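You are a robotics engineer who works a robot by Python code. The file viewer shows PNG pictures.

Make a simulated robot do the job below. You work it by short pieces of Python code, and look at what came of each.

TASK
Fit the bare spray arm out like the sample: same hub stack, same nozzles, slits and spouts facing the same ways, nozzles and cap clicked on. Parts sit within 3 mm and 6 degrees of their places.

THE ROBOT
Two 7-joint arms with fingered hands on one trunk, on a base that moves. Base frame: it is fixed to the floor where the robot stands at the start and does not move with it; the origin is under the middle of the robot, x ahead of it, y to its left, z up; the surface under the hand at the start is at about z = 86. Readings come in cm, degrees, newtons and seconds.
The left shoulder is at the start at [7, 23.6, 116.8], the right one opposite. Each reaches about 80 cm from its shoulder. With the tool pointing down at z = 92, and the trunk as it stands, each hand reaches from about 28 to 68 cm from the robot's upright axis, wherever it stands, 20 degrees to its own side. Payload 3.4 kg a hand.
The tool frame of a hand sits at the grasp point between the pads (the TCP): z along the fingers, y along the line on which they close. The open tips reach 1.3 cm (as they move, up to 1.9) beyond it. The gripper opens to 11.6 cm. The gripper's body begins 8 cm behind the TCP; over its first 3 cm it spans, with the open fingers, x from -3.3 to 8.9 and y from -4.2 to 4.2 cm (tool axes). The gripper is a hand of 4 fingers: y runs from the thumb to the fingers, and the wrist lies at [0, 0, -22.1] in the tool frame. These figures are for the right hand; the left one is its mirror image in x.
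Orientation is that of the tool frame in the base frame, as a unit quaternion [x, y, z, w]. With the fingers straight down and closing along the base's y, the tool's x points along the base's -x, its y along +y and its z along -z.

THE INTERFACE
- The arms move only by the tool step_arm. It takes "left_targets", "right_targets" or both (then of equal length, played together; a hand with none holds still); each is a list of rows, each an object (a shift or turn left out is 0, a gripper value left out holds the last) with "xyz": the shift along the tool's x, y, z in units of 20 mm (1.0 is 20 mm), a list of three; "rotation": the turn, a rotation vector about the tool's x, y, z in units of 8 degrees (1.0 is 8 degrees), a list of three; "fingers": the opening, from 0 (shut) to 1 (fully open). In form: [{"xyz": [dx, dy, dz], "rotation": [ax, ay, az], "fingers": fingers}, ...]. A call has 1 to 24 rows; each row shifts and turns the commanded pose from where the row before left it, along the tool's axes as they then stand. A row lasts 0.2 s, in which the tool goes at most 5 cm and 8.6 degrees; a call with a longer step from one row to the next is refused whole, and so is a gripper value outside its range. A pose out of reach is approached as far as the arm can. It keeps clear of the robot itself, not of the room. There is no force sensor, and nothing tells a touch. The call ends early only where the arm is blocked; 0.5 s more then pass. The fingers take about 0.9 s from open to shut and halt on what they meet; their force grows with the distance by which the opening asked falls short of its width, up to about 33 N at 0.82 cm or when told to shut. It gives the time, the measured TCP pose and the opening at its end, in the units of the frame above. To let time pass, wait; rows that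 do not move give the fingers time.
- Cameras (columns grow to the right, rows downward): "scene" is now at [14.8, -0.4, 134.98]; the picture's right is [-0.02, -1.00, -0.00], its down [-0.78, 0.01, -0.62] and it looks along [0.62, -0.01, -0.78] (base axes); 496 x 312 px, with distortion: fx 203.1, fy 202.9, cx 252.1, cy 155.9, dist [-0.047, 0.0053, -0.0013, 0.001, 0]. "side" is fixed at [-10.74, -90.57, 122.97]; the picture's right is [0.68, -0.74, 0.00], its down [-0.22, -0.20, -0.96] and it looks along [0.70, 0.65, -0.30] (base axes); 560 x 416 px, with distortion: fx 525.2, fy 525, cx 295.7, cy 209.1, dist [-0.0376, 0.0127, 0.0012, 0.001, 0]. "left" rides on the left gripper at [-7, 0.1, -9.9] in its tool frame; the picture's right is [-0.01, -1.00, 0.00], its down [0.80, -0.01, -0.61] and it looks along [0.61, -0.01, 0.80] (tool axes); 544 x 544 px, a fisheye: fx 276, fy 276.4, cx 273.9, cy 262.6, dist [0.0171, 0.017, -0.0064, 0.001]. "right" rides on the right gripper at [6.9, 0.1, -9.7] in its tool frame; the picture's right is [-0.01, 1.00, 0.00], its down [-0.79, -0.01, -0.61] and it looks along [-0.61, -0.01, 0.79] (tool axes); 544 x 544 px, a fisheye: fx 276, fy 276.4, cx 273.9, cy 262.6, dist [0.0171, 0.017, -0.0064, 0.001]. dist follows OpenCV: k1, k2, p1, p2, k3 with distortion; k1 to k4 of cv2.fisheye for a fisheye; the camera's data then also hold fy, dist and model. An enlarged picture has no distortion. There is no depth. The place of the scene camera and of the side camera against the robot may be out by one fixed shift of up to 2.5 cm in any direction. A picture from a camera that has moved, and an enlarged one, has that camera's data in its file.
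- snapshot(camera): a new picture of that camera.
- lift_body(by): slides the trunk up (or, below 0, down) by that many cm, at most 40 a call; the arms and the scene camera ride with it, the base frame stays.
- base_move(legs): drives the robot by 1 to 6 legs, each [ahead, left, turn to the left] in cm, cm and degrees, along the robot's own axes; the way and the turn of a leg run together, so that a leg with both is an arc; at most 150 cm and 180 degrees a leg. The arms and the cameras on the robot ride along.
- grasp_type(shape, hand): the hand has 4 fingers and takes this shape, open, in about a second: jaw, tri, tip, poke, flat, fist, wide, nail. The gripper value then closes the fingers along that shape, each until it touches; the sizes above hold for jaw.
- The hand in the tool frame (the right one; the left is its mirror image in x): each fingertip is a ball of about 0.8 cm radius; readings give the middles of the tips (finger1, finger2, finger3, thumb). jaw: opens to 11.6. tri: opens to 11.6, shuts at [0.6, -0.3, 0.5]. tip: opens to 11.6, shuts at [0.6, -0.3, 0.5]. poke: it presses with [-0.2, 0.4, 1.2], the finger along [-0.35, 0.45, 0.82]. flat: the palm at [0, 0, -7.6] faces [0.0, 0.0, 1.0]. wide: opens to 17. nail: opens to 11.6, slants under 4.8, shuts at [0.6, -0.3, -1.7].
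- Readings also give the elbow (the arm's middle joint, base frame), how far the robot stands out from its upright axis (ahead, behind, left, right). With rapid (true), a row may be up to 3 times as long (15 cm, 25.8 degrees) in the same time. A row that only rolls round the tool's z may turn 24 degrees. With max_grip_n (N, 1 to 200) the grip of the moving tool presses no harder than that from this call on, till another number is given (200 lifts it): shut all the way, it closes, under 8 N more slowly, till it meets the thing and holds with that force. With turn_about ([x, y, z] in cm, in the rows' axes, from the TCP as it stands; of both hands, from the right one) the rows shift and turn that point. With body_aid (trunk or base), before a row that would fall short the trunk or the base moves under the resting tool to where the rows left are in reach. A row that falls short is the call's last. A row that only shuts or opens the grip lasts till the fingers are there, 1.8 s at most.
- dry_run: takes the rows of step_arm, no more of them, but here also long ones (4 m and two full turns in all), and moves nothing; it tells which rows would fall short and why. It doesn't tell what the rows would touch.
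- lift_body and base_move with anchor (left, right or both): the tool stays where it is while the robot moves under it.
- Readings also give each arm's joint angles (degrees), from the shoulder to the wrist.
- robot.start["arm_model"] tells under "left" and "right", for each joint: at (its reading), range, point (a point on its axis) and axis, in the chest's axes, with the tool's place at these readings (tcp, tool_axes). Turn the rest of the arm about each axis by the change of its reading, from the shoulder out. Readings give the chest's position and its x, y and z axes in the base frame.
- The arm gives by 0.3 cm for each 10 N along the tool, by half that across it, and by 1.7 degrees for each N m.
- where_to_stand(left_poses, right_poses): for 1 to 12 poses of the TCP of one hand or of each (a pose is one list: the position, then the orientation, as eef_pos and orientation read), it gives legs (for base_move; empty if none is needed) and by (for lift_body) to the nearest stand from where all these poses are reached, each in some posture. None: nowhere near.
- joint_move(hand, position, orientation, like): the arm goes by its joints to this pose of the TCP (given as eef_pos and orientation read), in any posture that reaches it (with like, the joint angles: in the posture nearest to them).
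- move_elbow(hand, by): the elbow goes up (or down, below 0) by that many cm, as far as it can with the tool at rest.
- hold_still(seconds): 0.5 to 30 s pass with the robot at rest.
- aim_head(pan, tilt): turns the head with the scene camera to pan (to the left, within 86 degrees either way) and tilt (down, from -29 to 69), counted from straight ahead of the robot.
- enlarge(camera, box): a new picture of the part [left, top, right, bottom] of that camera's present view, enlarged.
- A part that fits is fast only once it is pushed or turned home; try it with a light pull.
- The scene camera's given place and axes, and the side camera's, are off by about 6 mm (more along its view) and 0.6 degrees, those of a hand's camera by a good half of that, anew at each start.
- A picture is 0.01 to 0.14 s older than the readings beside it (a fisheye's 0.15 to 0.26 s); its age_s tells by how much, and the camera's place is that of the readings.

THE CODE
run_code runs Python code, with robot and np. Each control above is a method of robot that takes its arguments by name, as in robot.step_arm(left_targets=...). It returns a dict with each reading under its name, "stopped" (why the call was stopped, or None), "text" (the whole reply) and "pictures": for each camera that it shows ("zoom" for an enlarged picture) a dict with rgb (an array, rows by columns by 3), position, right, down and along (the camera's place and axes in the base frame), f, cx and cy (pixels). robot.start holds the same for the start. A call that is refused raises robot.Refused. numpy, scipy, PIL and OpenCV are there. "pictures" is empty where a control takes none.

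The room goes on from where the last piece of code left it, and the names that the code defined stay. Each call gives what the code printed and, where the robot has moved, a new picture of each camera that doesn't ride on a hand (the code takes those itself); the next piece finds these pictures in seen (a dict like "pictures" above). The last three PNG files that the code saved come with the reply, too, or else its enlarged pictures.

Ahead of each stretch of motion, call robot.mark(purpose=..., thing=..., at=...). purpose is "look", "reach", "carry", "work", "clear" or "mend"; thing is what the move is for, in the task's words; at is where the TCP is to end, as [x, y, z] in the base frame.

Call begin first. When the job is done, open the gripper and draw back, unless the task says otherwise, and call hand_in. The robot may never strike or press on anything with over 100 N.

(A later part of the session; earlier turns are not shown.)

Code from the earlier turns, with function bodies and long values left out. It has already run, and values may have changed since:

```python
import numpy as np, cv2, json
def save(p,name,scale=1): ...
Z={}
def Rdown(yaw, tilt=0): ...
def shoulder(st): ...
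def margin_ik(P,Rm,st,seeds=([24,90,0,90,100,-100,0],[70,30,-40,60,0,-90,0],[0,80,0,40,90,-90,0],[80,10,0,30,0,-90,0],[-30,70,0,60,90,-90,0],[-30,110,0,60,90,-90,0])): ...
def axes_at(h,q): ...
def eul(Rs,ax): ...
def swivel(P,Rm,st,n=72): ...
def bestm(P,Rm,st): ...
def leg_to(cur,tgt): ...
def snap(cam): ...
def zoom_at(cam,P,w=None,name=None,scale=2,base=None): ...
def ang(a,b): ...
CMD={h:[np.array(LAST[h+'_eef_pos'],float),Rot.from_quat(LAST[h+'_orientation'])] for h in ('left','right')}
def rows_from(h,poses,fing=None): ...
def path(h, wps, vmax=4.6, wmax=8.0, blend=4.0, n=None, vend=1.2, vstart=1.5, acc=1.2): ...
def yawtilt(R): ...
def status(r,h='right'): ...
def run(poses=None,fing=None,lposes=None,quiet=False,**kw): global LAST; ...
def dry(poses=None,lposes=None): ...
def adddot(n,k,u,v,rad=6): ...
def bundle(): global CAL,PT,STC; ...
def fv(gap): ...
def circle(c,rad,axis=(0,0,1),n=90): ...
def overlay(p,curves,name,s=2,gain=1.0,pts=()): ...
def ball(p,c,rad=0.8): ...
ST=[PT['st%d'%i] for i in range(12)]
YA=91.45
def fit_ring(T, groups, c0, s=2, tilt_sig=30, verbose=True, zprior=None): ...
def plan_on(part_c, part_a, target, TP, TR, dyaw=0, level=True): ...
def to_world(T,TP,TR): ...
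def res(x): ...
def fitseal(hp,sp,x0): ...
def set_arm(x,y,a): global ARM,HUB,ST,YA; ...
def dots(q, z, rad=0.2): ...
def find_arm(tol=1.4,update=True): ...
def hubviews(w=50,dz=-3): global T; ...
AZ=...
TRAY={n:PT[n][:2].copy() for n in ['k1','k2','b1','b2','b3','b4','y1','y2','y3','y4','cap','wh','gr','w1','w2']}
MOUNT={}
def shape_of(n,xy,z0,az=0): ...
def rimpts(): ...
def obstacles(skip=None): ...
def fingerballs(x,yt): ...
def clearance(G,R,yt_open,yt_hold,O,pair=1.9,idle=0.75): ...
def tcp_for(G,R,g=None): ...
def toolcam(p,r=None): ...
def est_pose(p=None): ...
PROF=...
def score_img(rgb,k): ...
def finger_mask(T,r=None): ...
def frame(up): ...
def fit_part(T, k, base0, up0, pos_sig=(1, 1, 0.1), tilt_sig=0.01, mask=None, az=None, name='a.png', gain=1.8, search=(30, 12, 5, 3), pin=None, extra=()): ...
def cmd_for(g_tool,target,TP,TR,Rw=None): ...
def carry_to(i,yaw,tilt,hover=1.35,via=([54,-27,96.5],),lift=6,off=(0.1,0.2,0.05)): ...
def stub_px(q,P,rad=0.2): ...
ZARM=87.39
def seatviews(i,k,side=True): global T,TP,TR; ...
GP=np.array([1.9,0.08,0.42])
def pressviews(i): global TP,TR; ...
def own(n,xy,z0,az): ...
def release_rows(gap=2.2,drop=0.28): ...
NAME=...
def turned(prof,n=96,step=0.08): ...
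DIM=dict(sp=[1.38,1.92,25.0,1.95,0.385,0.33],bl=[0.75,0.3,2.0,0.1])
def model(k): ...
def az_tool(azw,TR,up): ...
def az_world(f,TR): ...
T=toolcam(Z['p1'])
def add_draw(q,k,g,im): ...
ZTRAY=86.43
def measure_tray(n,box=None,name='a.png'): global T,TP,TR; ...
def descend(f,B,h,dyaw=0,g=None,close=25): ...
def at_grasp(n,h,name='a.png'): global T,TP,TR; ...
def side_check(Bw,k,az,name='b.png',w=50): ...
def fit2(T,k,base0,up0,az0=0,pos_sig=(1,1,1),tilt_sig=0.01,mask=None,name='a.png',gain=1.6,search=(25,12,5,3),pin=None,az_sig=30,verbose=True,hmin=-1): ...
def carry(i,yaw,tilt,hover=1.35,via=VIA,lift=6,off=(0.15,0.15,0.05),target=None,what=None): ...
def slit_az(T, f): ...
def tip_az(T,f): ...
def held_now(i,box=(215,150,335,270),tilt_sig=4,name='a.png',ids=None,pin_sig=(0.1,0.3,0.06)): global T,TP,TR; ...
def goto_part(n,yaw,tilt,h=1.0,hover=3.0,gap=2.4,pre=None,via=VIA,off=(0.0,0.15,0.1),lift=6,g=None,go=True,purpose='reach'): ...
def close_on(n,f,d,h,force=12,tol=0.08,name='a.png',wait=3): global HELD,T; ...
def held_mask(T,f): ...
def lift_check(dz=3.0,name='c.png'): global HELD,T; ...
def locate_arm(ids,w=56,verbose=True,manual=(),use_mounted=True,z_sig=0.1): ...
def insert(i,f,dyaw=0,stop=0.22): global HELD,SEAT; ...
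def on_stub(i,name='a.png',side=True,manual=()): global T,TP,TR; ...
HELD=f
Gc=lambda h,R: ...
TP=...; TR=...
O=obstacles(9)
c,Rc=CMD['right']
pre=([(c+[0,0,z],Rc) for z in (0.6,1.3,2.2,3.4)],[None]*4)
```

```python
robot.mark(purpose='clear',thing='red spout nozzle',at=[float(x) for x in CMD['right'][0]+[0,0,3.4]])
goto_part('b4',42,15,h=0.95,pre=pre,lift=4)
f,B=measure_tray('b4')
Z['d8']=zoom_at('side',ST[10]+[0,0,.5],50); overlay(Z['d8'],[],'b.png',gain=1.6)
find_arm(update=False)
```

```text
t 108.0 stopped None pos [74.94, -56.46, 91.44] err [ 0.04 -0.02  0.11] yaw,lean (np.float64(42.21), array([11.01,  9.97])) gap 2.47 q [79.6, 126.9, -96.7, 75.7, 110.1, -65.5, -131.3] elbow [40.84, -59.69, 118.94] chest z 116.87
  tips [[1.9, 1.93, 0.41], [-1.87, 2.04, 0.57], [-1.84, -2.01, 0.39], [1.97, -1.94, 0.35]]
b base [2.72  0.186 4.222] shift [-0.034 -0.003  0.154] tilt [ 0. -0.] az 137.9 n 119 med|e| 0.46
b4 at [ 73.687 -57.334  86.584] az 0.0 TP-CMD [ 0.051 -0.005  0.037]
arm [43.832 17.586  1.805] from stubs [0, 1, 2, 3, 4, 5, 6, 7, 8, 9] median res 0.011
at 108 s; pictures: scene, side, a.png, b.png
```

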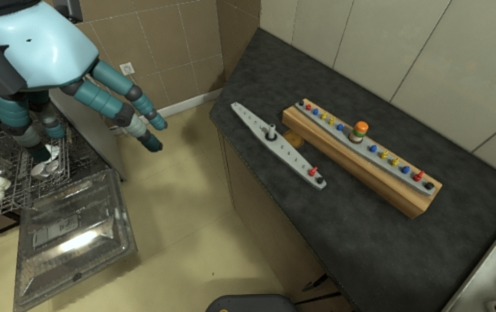

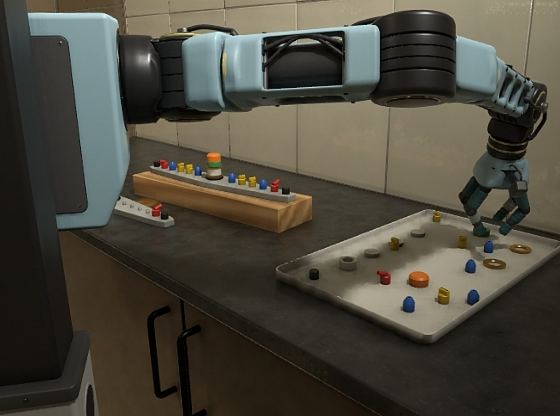

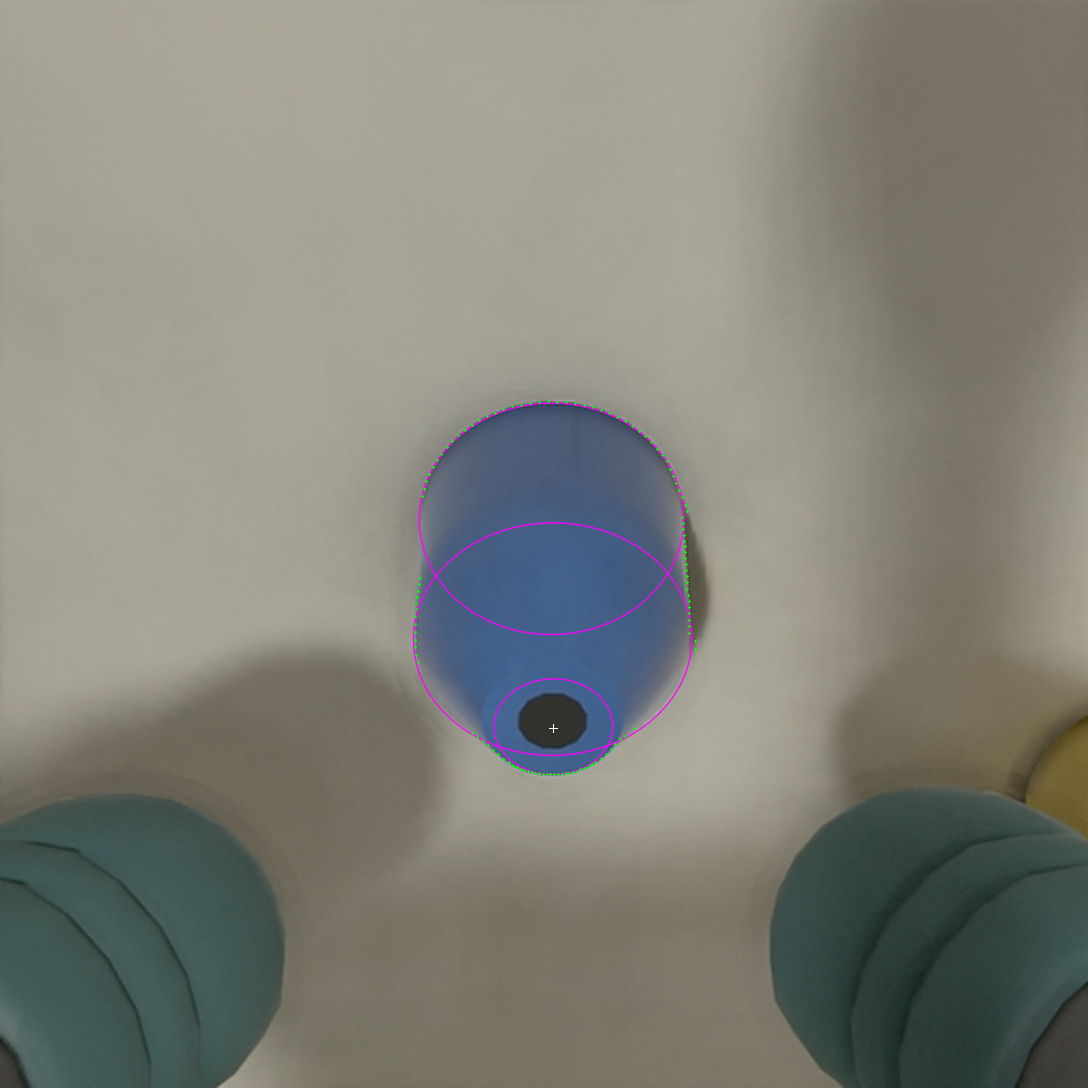

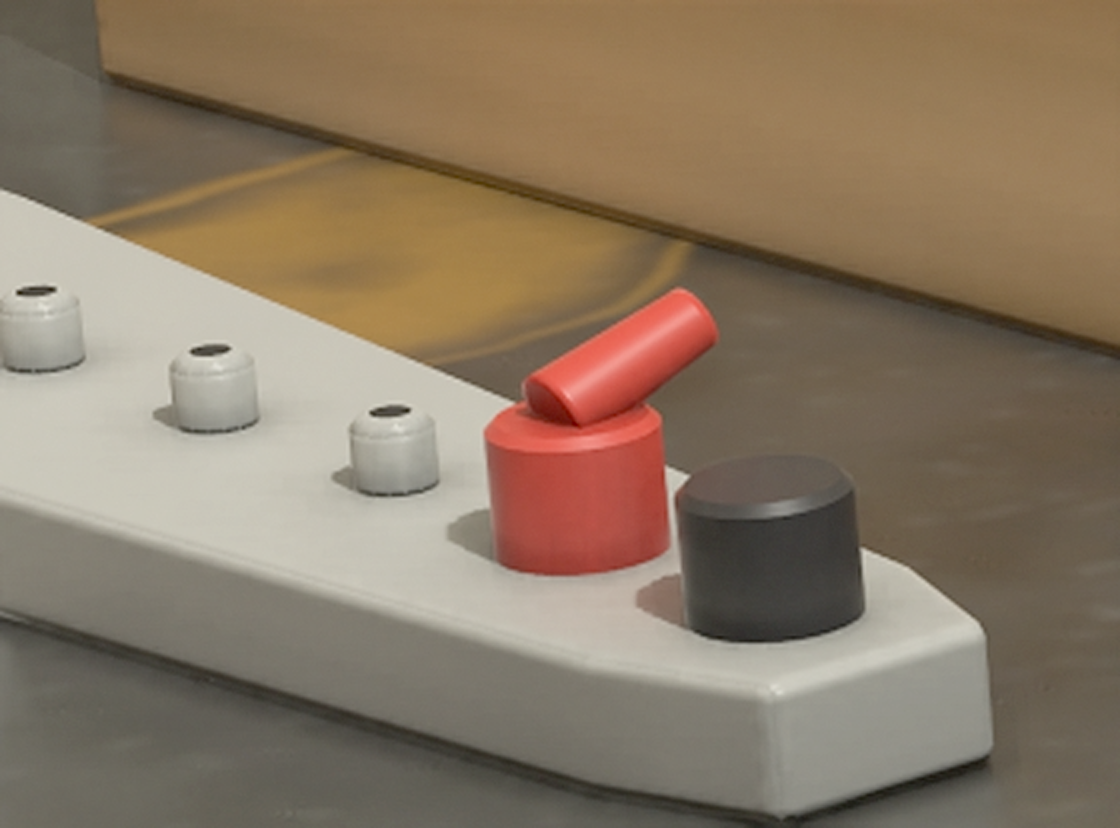

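```python
set_arm(43.84,17.61,1.82)
PROF['b']=[(0.8,0.02),(0.8,1.2),(0.38,1.9)]
f,B=measure_tray('b4',name='b.png')
descend(f,B,0.95)
f,d=at_grasp('b4',0.95)
```

```text
b base [2.709 0.186 4.269] shift [-0.057 -0.004  0.111] tilt [-0. -0.] az 137.9 n 115 med|e| 0.32
b4 at [ 73.704 -57.318  86.541] az 0.0 TP-CMD [ 0.051 -0.005  0.037]
t 109.2 stopped None pos [74.87, -56.18, 88.68] err [-0.02  0.06  0.18] yaw,lean (np.float64(42.21), array([11.01,  9.97])) gap 2.47 q [81.6, 125.8, -101.9, 75.4, 110.2, -61.6, -131.7] elbow [41.22, -59.71, 118.36] chest z 116.87
  tips [[1.9, 1.93, 0.41], [-1.87, 2.04, 0.57], [-1.84, -2.01, 0.39], [1.97, -1.94, 0.35]]
b base [ 2.278 -0.1    1.769] shift [ 0.108  0.13  -0.299] tilt [-0. -0.] az 137.8 n 151 med|e| 0.3
pinch rel. base [-0.108 -0.13   1.249] az -0.0
at 109 s; pictures: scene, side, b.png, a.png
```

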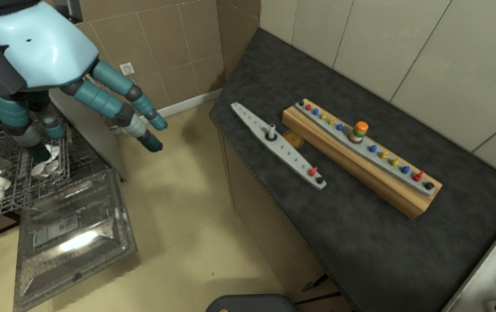

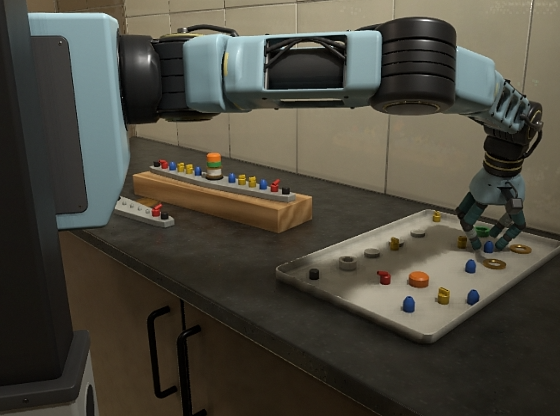

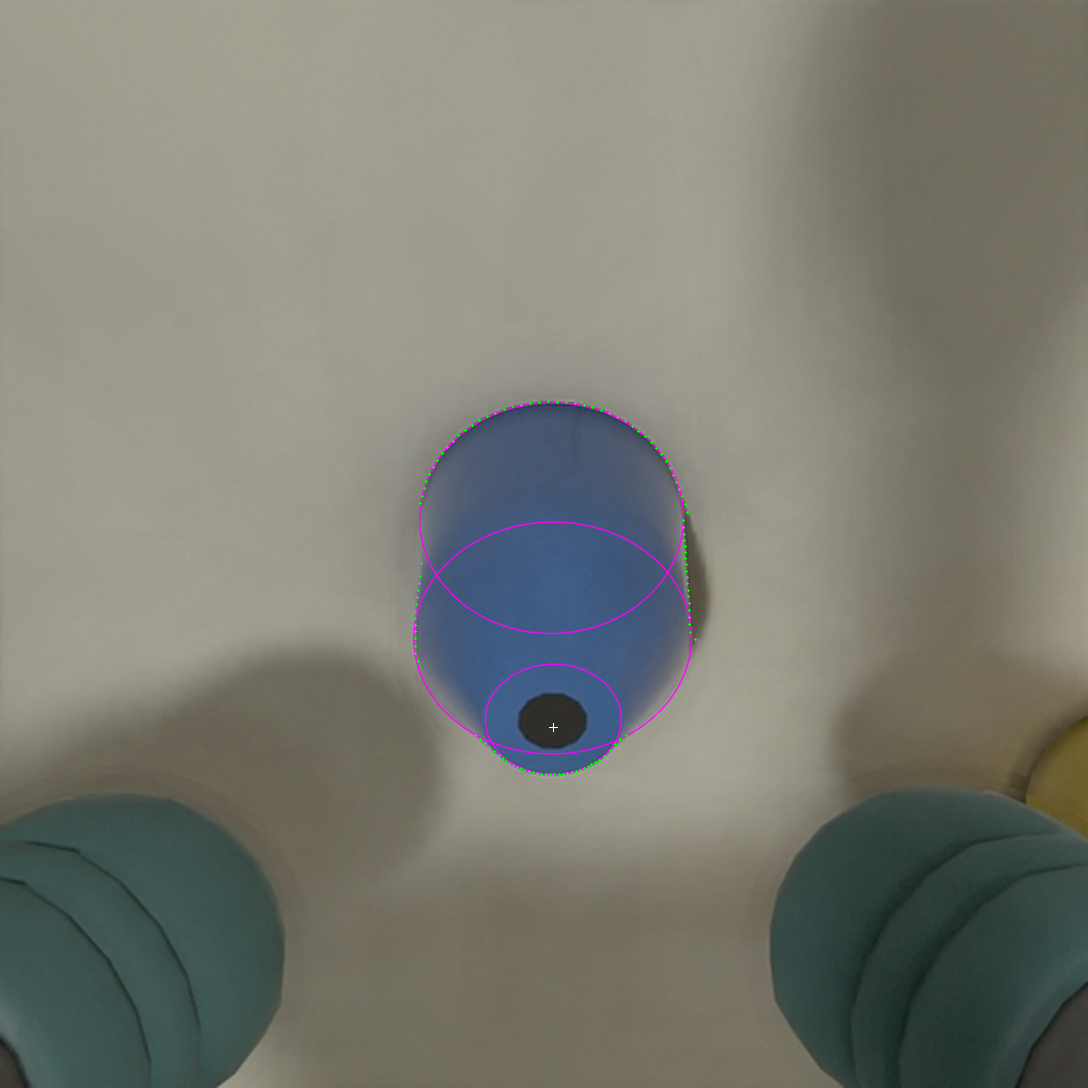

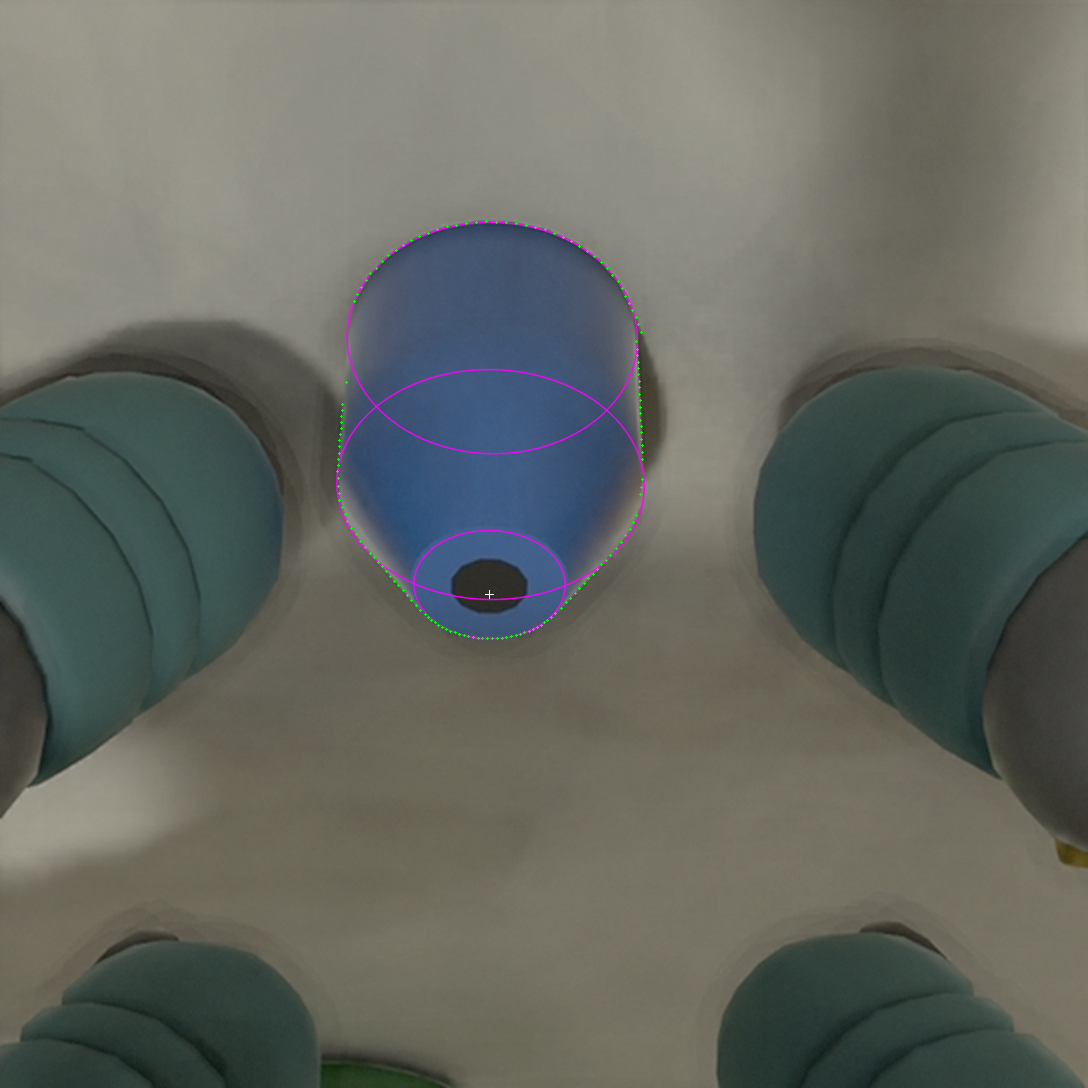

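```python
close_on('b4',f,d,0.95)
ok=HELD['h']<1.15 and lift_check()
print(ok)
```

```text
t 111.2 stopped None pos [74.97, -56.22, 88.4] err [0.08 0.19 0.2 ] yaw,lean (np.float64(42.21), array([11.01,  9.97])) gap 0.9 q [81.9, 125.4, -102.4, 74.8, 110.3, -61.4, -132.0] elbow [41.37, -59.56, 118.24] chest z 116.87
  tips [[1.87, 1.65, 0.53], [-1.92, 0.68, 0.53], [-1.91, -0.79, 0.47], [1.89, -1.4, 0.45]]
b base [2.056 0.091 1.365] shift [-0.002 -0.061  0.148] tilt [-0.286 -1.456] az 137.8 n 137 med|e| 0.23
held: pinch rel. base [0.022 0.057 0.802]
b base [2.068 0.064 1.314] shift [0.026 0.026 0.046] tilt [-1.021 -0.025] az 137.8 n 115 med|e| 0.23
tip distance 2.81 moved 0.06
True
at 113 s; pictures: scene, side, a.png, c.png
```

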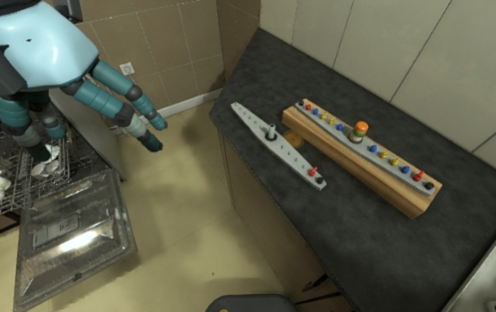

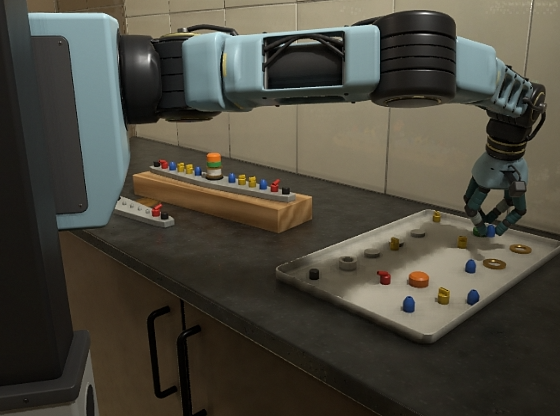

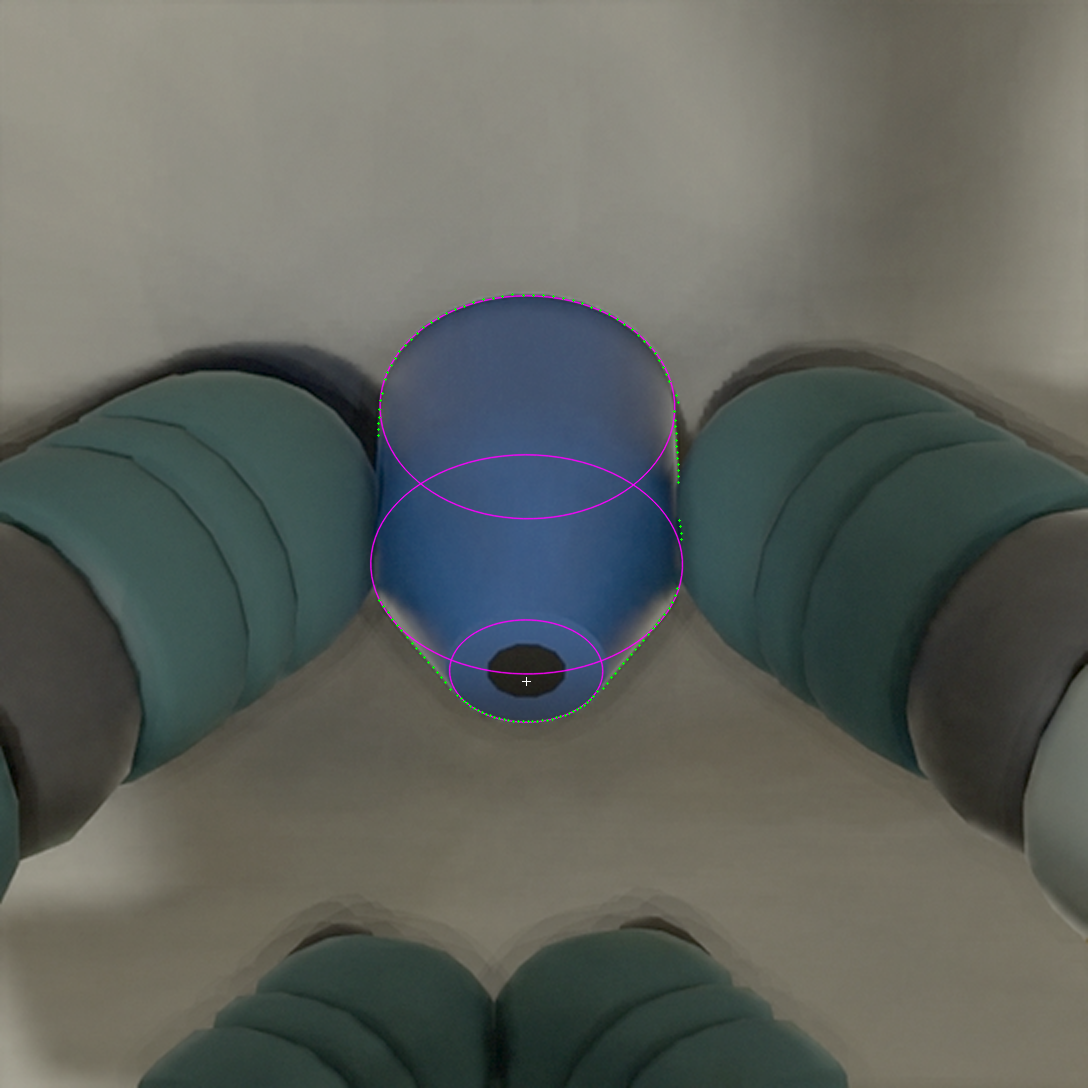

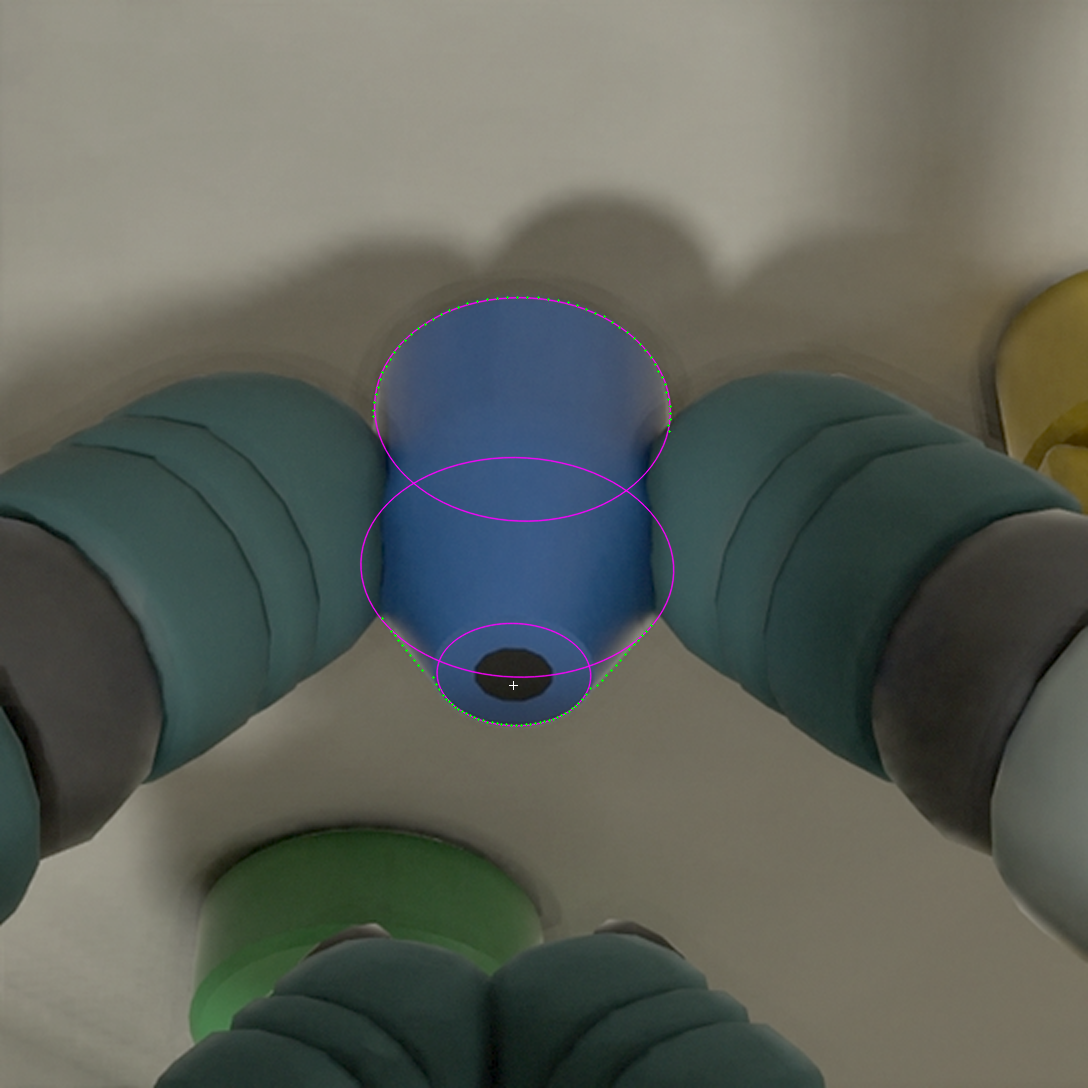

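```python
carry(9,90,15,hover=1.35,lift=3.5)
f=held_now(9)
save(snap('right'),'c.png',2)
```

```text
t 118.1 stopped None pos [44.1, 4.83, 91.45] err [-0.11  0.11  0.24] yaw,lean (np.float64(89.95), array([ 0.25, 14.54])) gap 0.88 q [66.6, 48.6, -70.0, 111.1, 69.8, -83.9, -64.2] elbow [54.88, -29.5, 109.85] chest z 116.79
  tips [[2.01, 1.45, 0.42], [-1.92, 0.34, 0.49], [-1.87, -0.8, 0.38], [1.86, -1.36, 0.44]]
marks [(4, 5.34, 0.95), (5, 3.35, 0.96), (7, 0.93, 0.26), (8, 1.66, 0.3), (9, 0.95, 0.25), (10, 'r', 0.54), (11, 'k', 0.57)] used [(7, 0.002), (9, 0.002), (10, 0.01), (11, 0.013)] dpose [ 0.143  0.004 -0.201  0.006  0.051  0.072]
b base [2.036 0.051 1.313] shift [-0.031  0.013  0.011] tilt [ 1.113 -0.427] az 137.8 n 108 med|e| 0.16
base - stub top [-0.065 -0.032  1.404] axis lean deg [0.036 2.181] az 48.0 want 1.8 pinch h 0.75 TP-CMD [0.073 0.095 0.087]
at 118 s; pictures: scene, side, a.png, c.png
```

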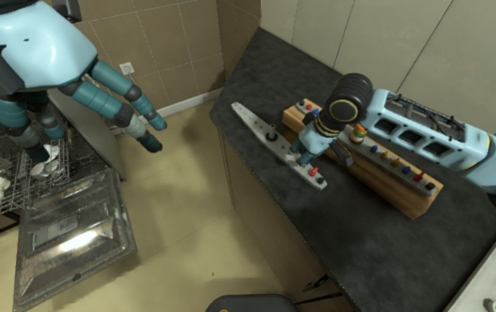

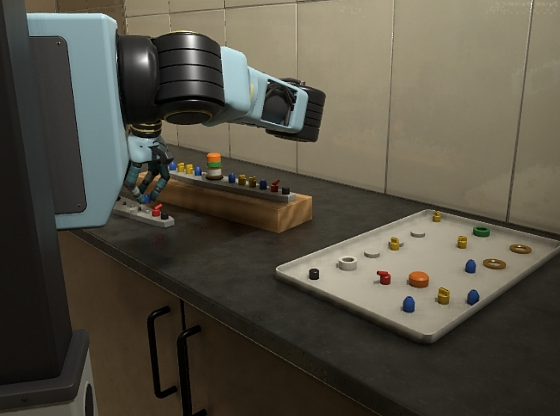

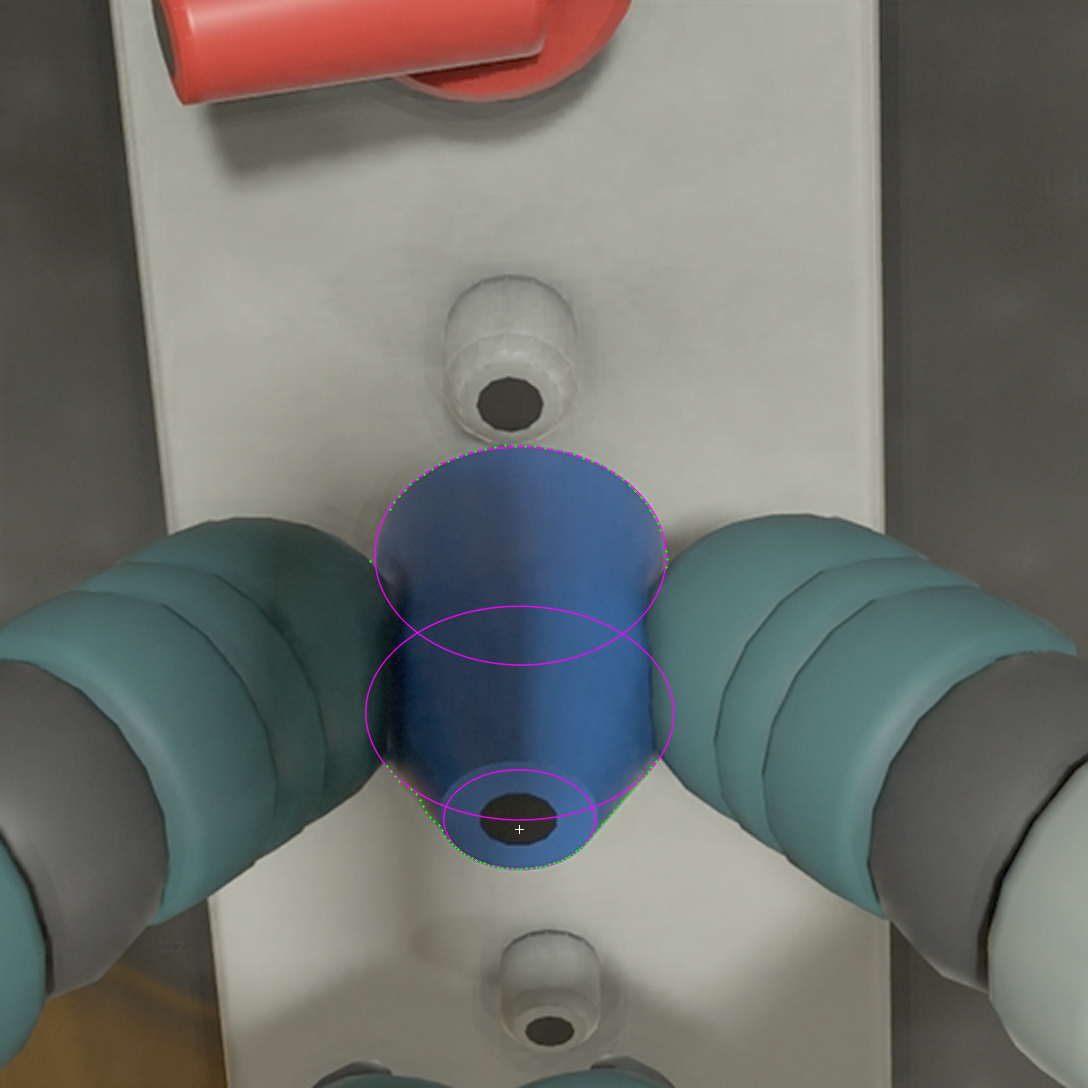

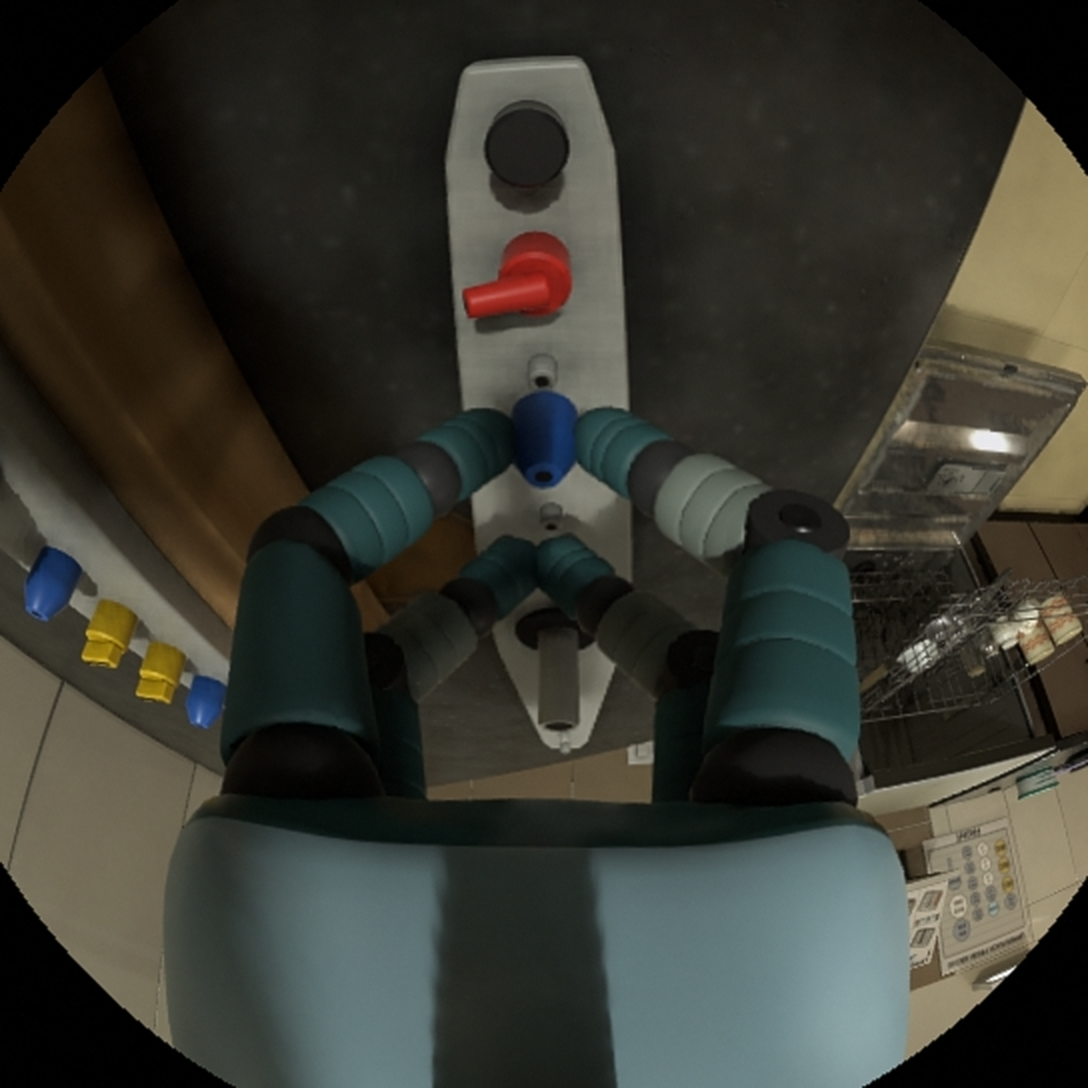

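```python
insert(9,f,stop=0.2)
f=on_stub(9)
```

```text
t 120.0 stopped None pos [44.2, 4.75, 89.6] err [-0.08  0.    0.31] yaw,lean (np.float64(90.1), array([ 0.15, 14.46])) gap 0.81 q [64.9, 48.4, -71.1, 110.2, 67.9, -81.9, -64.7] elbow [54.49, -29.82, 108.77] chest z 116.8
  tips [[1.86, 1.43, 0.33], [-2.04, 0.36, 0.57], [-1.87, -0.8, 0.38], [1.86, -1.36, 0.44]]
b base [1.979 0.052 1.234] shift [-0.032 -0.001  0.092] tilt [-1.73   2.381] az 137.8 n 112 med|e| 0.19
base - seat [ 0.002 -0.025  0.473] lean [ 1.836 -0.131] az 47.5  want 1.8 pinch h 0.66 TP-CMD [0.081 0.047 0.267]
at 120 s; pictures: scene, side, a.png, b.png
```

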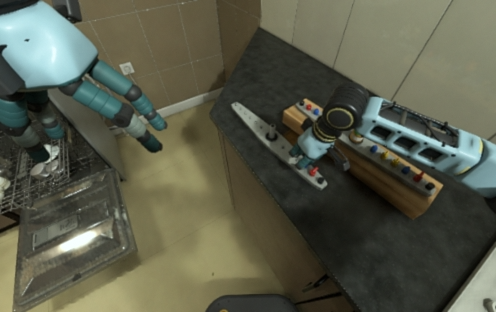

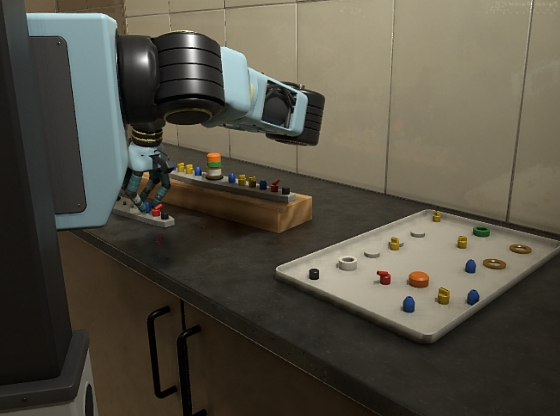

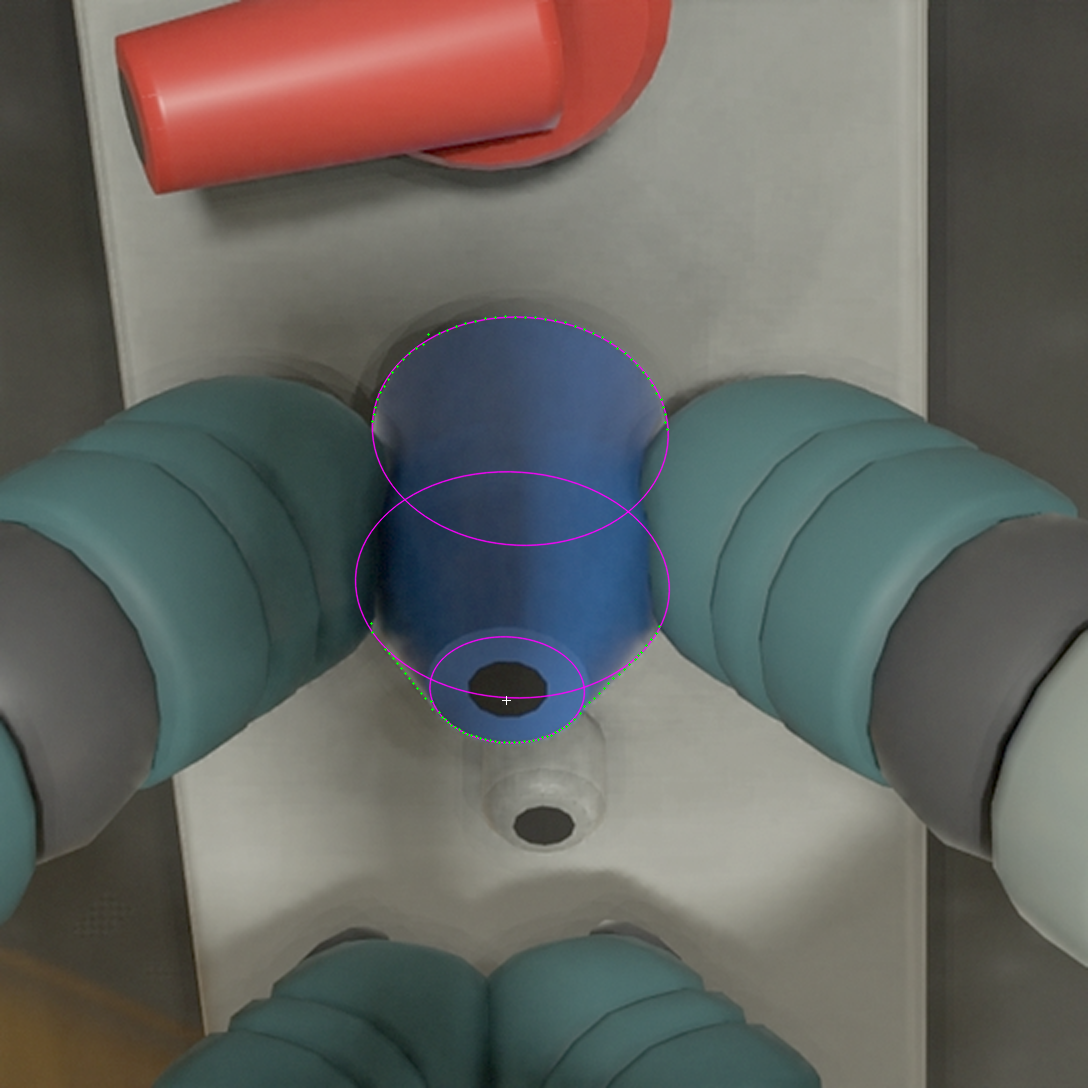

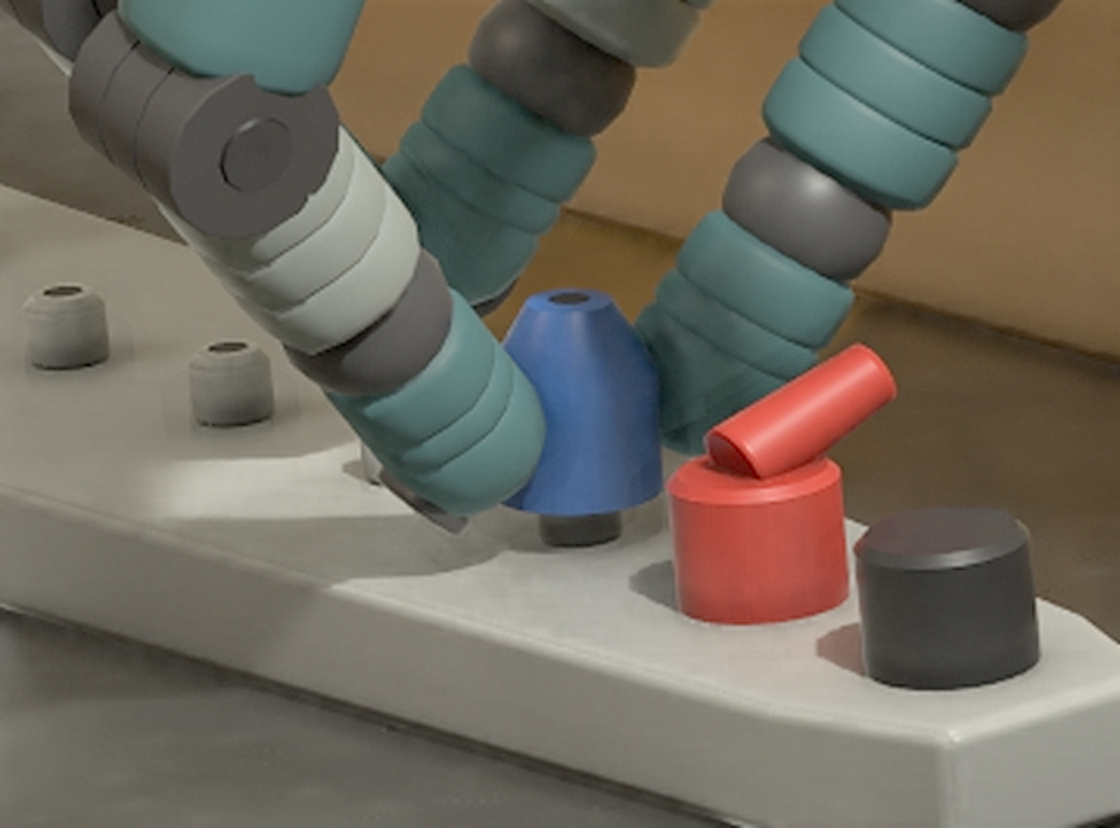

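```python
def top_press(i,f,Hseat,top,gap=0.05,over=0.8,offz=0.1,shift=(0,0,0),Rnew=None,clear=0.95,open_gap=2.1):
    # let go of the half-set part, bring the near fingertips over its top and press it home
    c,Rc=CMD['right']; Bw=TP+TR.apply(f['b']); G=TP+TR.apply(GP); load=(TP-c)[2]-offz
    ax=Bw+TR.apply(f['up'])*top*0.5; dxy=np.r_[ax[:2]-G[:2],0]+np.array(shift,float)
    z=lambda H: c+[0,0,ZARM+H-G[2]+load]
    H0=G[2]-ZARM; Ht=Bw[2]-ZARM+top+clear; Hf=Hseat-over
    P=[z(H0-0.4*load),z(H0+0.05),z(H0+0.35*(Ht-H0))+0.2*dxy,z(H0+0.72*(Ht-H0))+0.6*dxy,z(Ht-0.05)+dxy,z(Ht)+dxy]
    F=[fv(open_gap),fv(open_gap),fv(open_gap),fv(open_gap-0.2),fv(max(gap,0.8)),fv(gap)]
    n=int(np.ceil((Ht-Hf)/0.36)); P+=[z(Ht-0.03)+dxy]+[z(h)+dxy for h in np.linspace(Ht,Hf,n+1)[1:]]; F+=[None]*(n+1)
    robot.mark(purpose='work',thing=NAME[f['k']]+', pressed home',at=[float(x) for x in z(Hseat)+dxy])
    run([(p,Rc) for p in P],F,max_grip_n=200)
top_press(9,f,2.38,1.9)
pressviews(9)
```

```text
t 123.6 stopped None pos [44.18, 4.82, 90.81] err [-0.16 -0.05  1.05] yaw,lean (np.float64(90.19), array([ 0.14, 14.47])) gap 0.0 q [65.8, 48.0, -70.1, 109.8, 68.9, -83.4, -64.9] elbow [54.5, -29.4, 109.16] chest z 116.93
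  tips [[1.88, 0.63, 0.41], [-1.92, 0.65, 0.44], [-1.9, -0.6, 0.4], [1.78, -0.46, 0.35]]
[-0.097 -0.026  2.552] TP-CMD [-0.06   0.048  1.071]
at 124 s; pictures: scene, side, a.png, b.png
```

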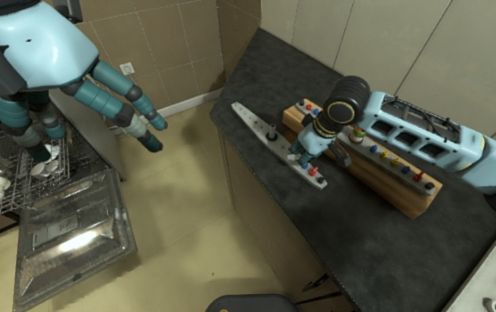

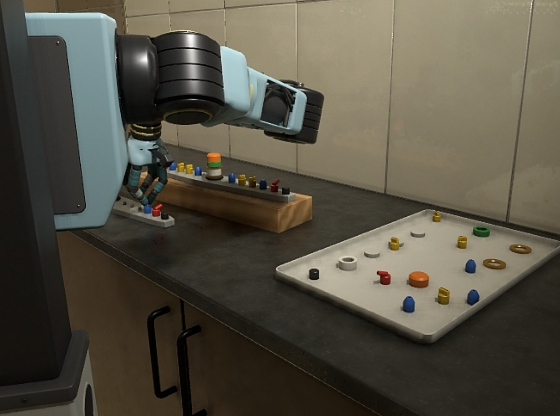

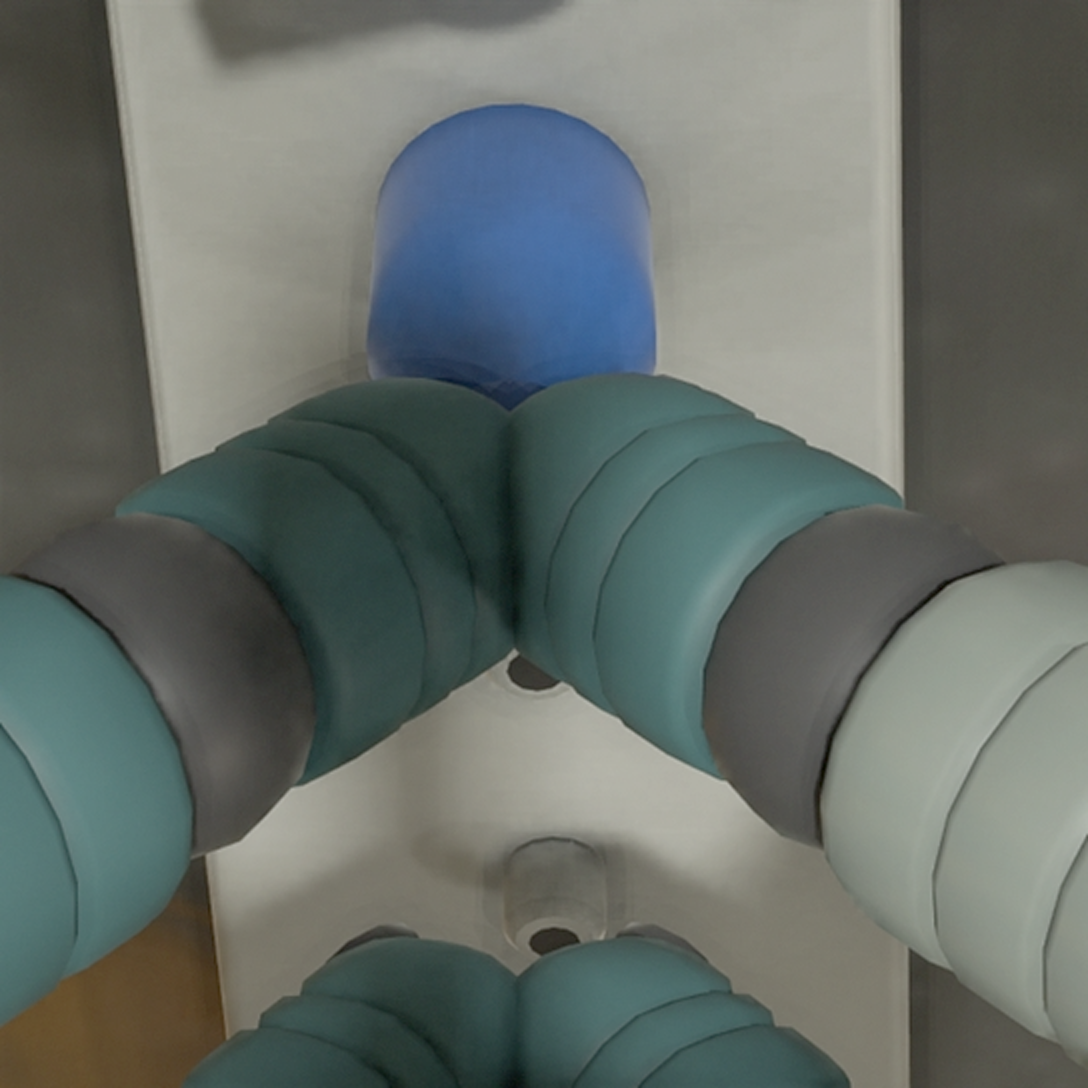

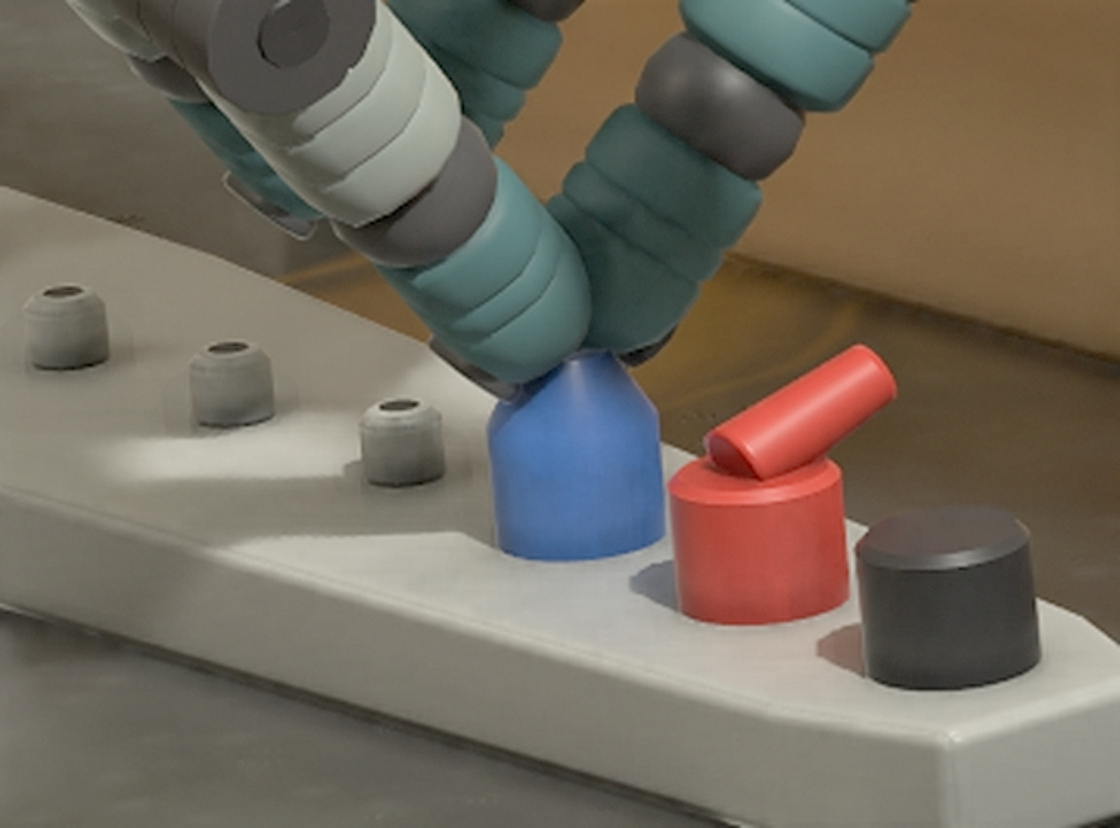

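```python
MOUNT[9]='b4'; del TRAY['b4']
for n in ('y3','y4','y2','y1'):
    O=obstacles(n); out=[]
    for py in (62,72,82,92,102,112,122):
        yaw=py-((YA-90-AZ[n])%180)
        out.append((py,round(yaw),clearance([*TRAY[n],ZTRAY+0.9],Rdown(yaw,15),2.0,1.5,O)))
    print(n,out)
O=obstacles(8)
print([(py,clearance([*ST[8][:2],ZARM+1.2],Rdown(py,15),1.9,1.5,O)) for py in (62,72,82,92,102,112,122,132)])
print(DIM)
```

```text
y3 [(62, 2, (2.66, 'gr')), (72, 12, (2.47, 'gr')), (82, 22, (2.19, 'gr')), (92, 32, (2.11, 'gr')), (102, 42, (2.14, 'gr')), (112, 52, (2.48, 'gr')), (122, 62, (2.78, 'ped'))]
y4 [(62, -63, (-0.84, 'rim')), (72, -53, (-0.62, 'rim')), (82, -43, (-0.49, 'rim')), (92, -33, (-0.49, 'rim')), (102, -23, (-0.36, 'rim')), (112, -13, (-0.18, 'rim')), (122, -3, (-0.18, 'rim'))]
y2 [(62, -43, (-0.7, 'ped')), (72, -33, (-0.7, 'ped')), (82, -23, (-0.63, 'ped')), (92, -13, (-0.44, 'ped')), (102, -3, (-0.19, 'ped')), (112, 7, (0.05, 'ped')), (122, 17, (0.27, 'ped'))]
y1 [(62, -37, (-0.85, 'b2')), (72, -27, (-0.85, 'b2')), (82, -17, (-0.7, 'b2')), (92, -7, (-0.16, 'b2')), (102, 3, (0.36, 'rim')), (112, 13, (0.39, 'rim')), (122, 23, (0.09, 'cap'))]
[(62, (0.75, 'st7')), (72, (0.6, 'st7')), (82, (0.62, 'st7')), (92, (0.79, 'st7')), (102, (0.61, 'st7')), (112, (0.6, 'st7')), (122, (0.76, 'st7')), (132, (0.66, 'b4'))]
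{'sp': [1.42, 1.95, 21.0, 1.8, 0.39, 0.33], 'bl': [0.75, 0.3, 2.0, 0.1]}
at 124 s; pictures: none, as the robot has not moved
```

```python
def leave(what,steps=(0.6,1.3,2.2,3.4)):
    c,Rc=CMD['right']; robot.mark(purpose='clear',thing=what,at=[float(x) for x in c+[0,0,steps[-1]]])
    return ([(c+[0,0,z],Rc) for z in steps],[None]*len(steps))
goto_part('y3',32,15,h=0.95,pre=leave('blue nozzle'),lift=3,off=(0.0,0.05,0.15))
f,B=measure_tray('y3')
d_,o_,s_=slit_az(T,f); print('slit az',az_world({'dir':d_},TR),o_,s_)
find_arm(update=False)
```

```text
t 129.9 stopped None pos [74.05, -52.06, 91.3] err [0.11 0.13 0.02] yaw,lean (np.float64(31.97), array([12.63,  7.87])) gap 2.39 q [73.5, 129.4, -93.9, 89.1, 106.3, -59.3, -109.4] elbow [39.84, -59.94, 120.66] chest z 116.65
  tips [[1.9, 2.1, 0.51], [-1.89, 1.96, 0.48], [-1.86, -2.0, 0.48], [1.94, -2.0, 0.51]]
y base [2.794 0.032 4.313] shift [-0.169 -0.014  0.009] tilt [-0. -0.] az -90.5 n 144 med|e| 0.14
y3 at [ 72.673 -52.883  86.439] az 121.4 TP-CMD [0.09  0.116 0.052]
slit az 120.88293347212594 [-0.008  0.002 -0.   ] [0.211 1.245]
arm [43.866 17.57   1.947] from stubs [0, 1, 2, 3, 4, 5, 6, 7, 8] median res 0.014
at 130 s; pictures: scene, side, a.png
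```

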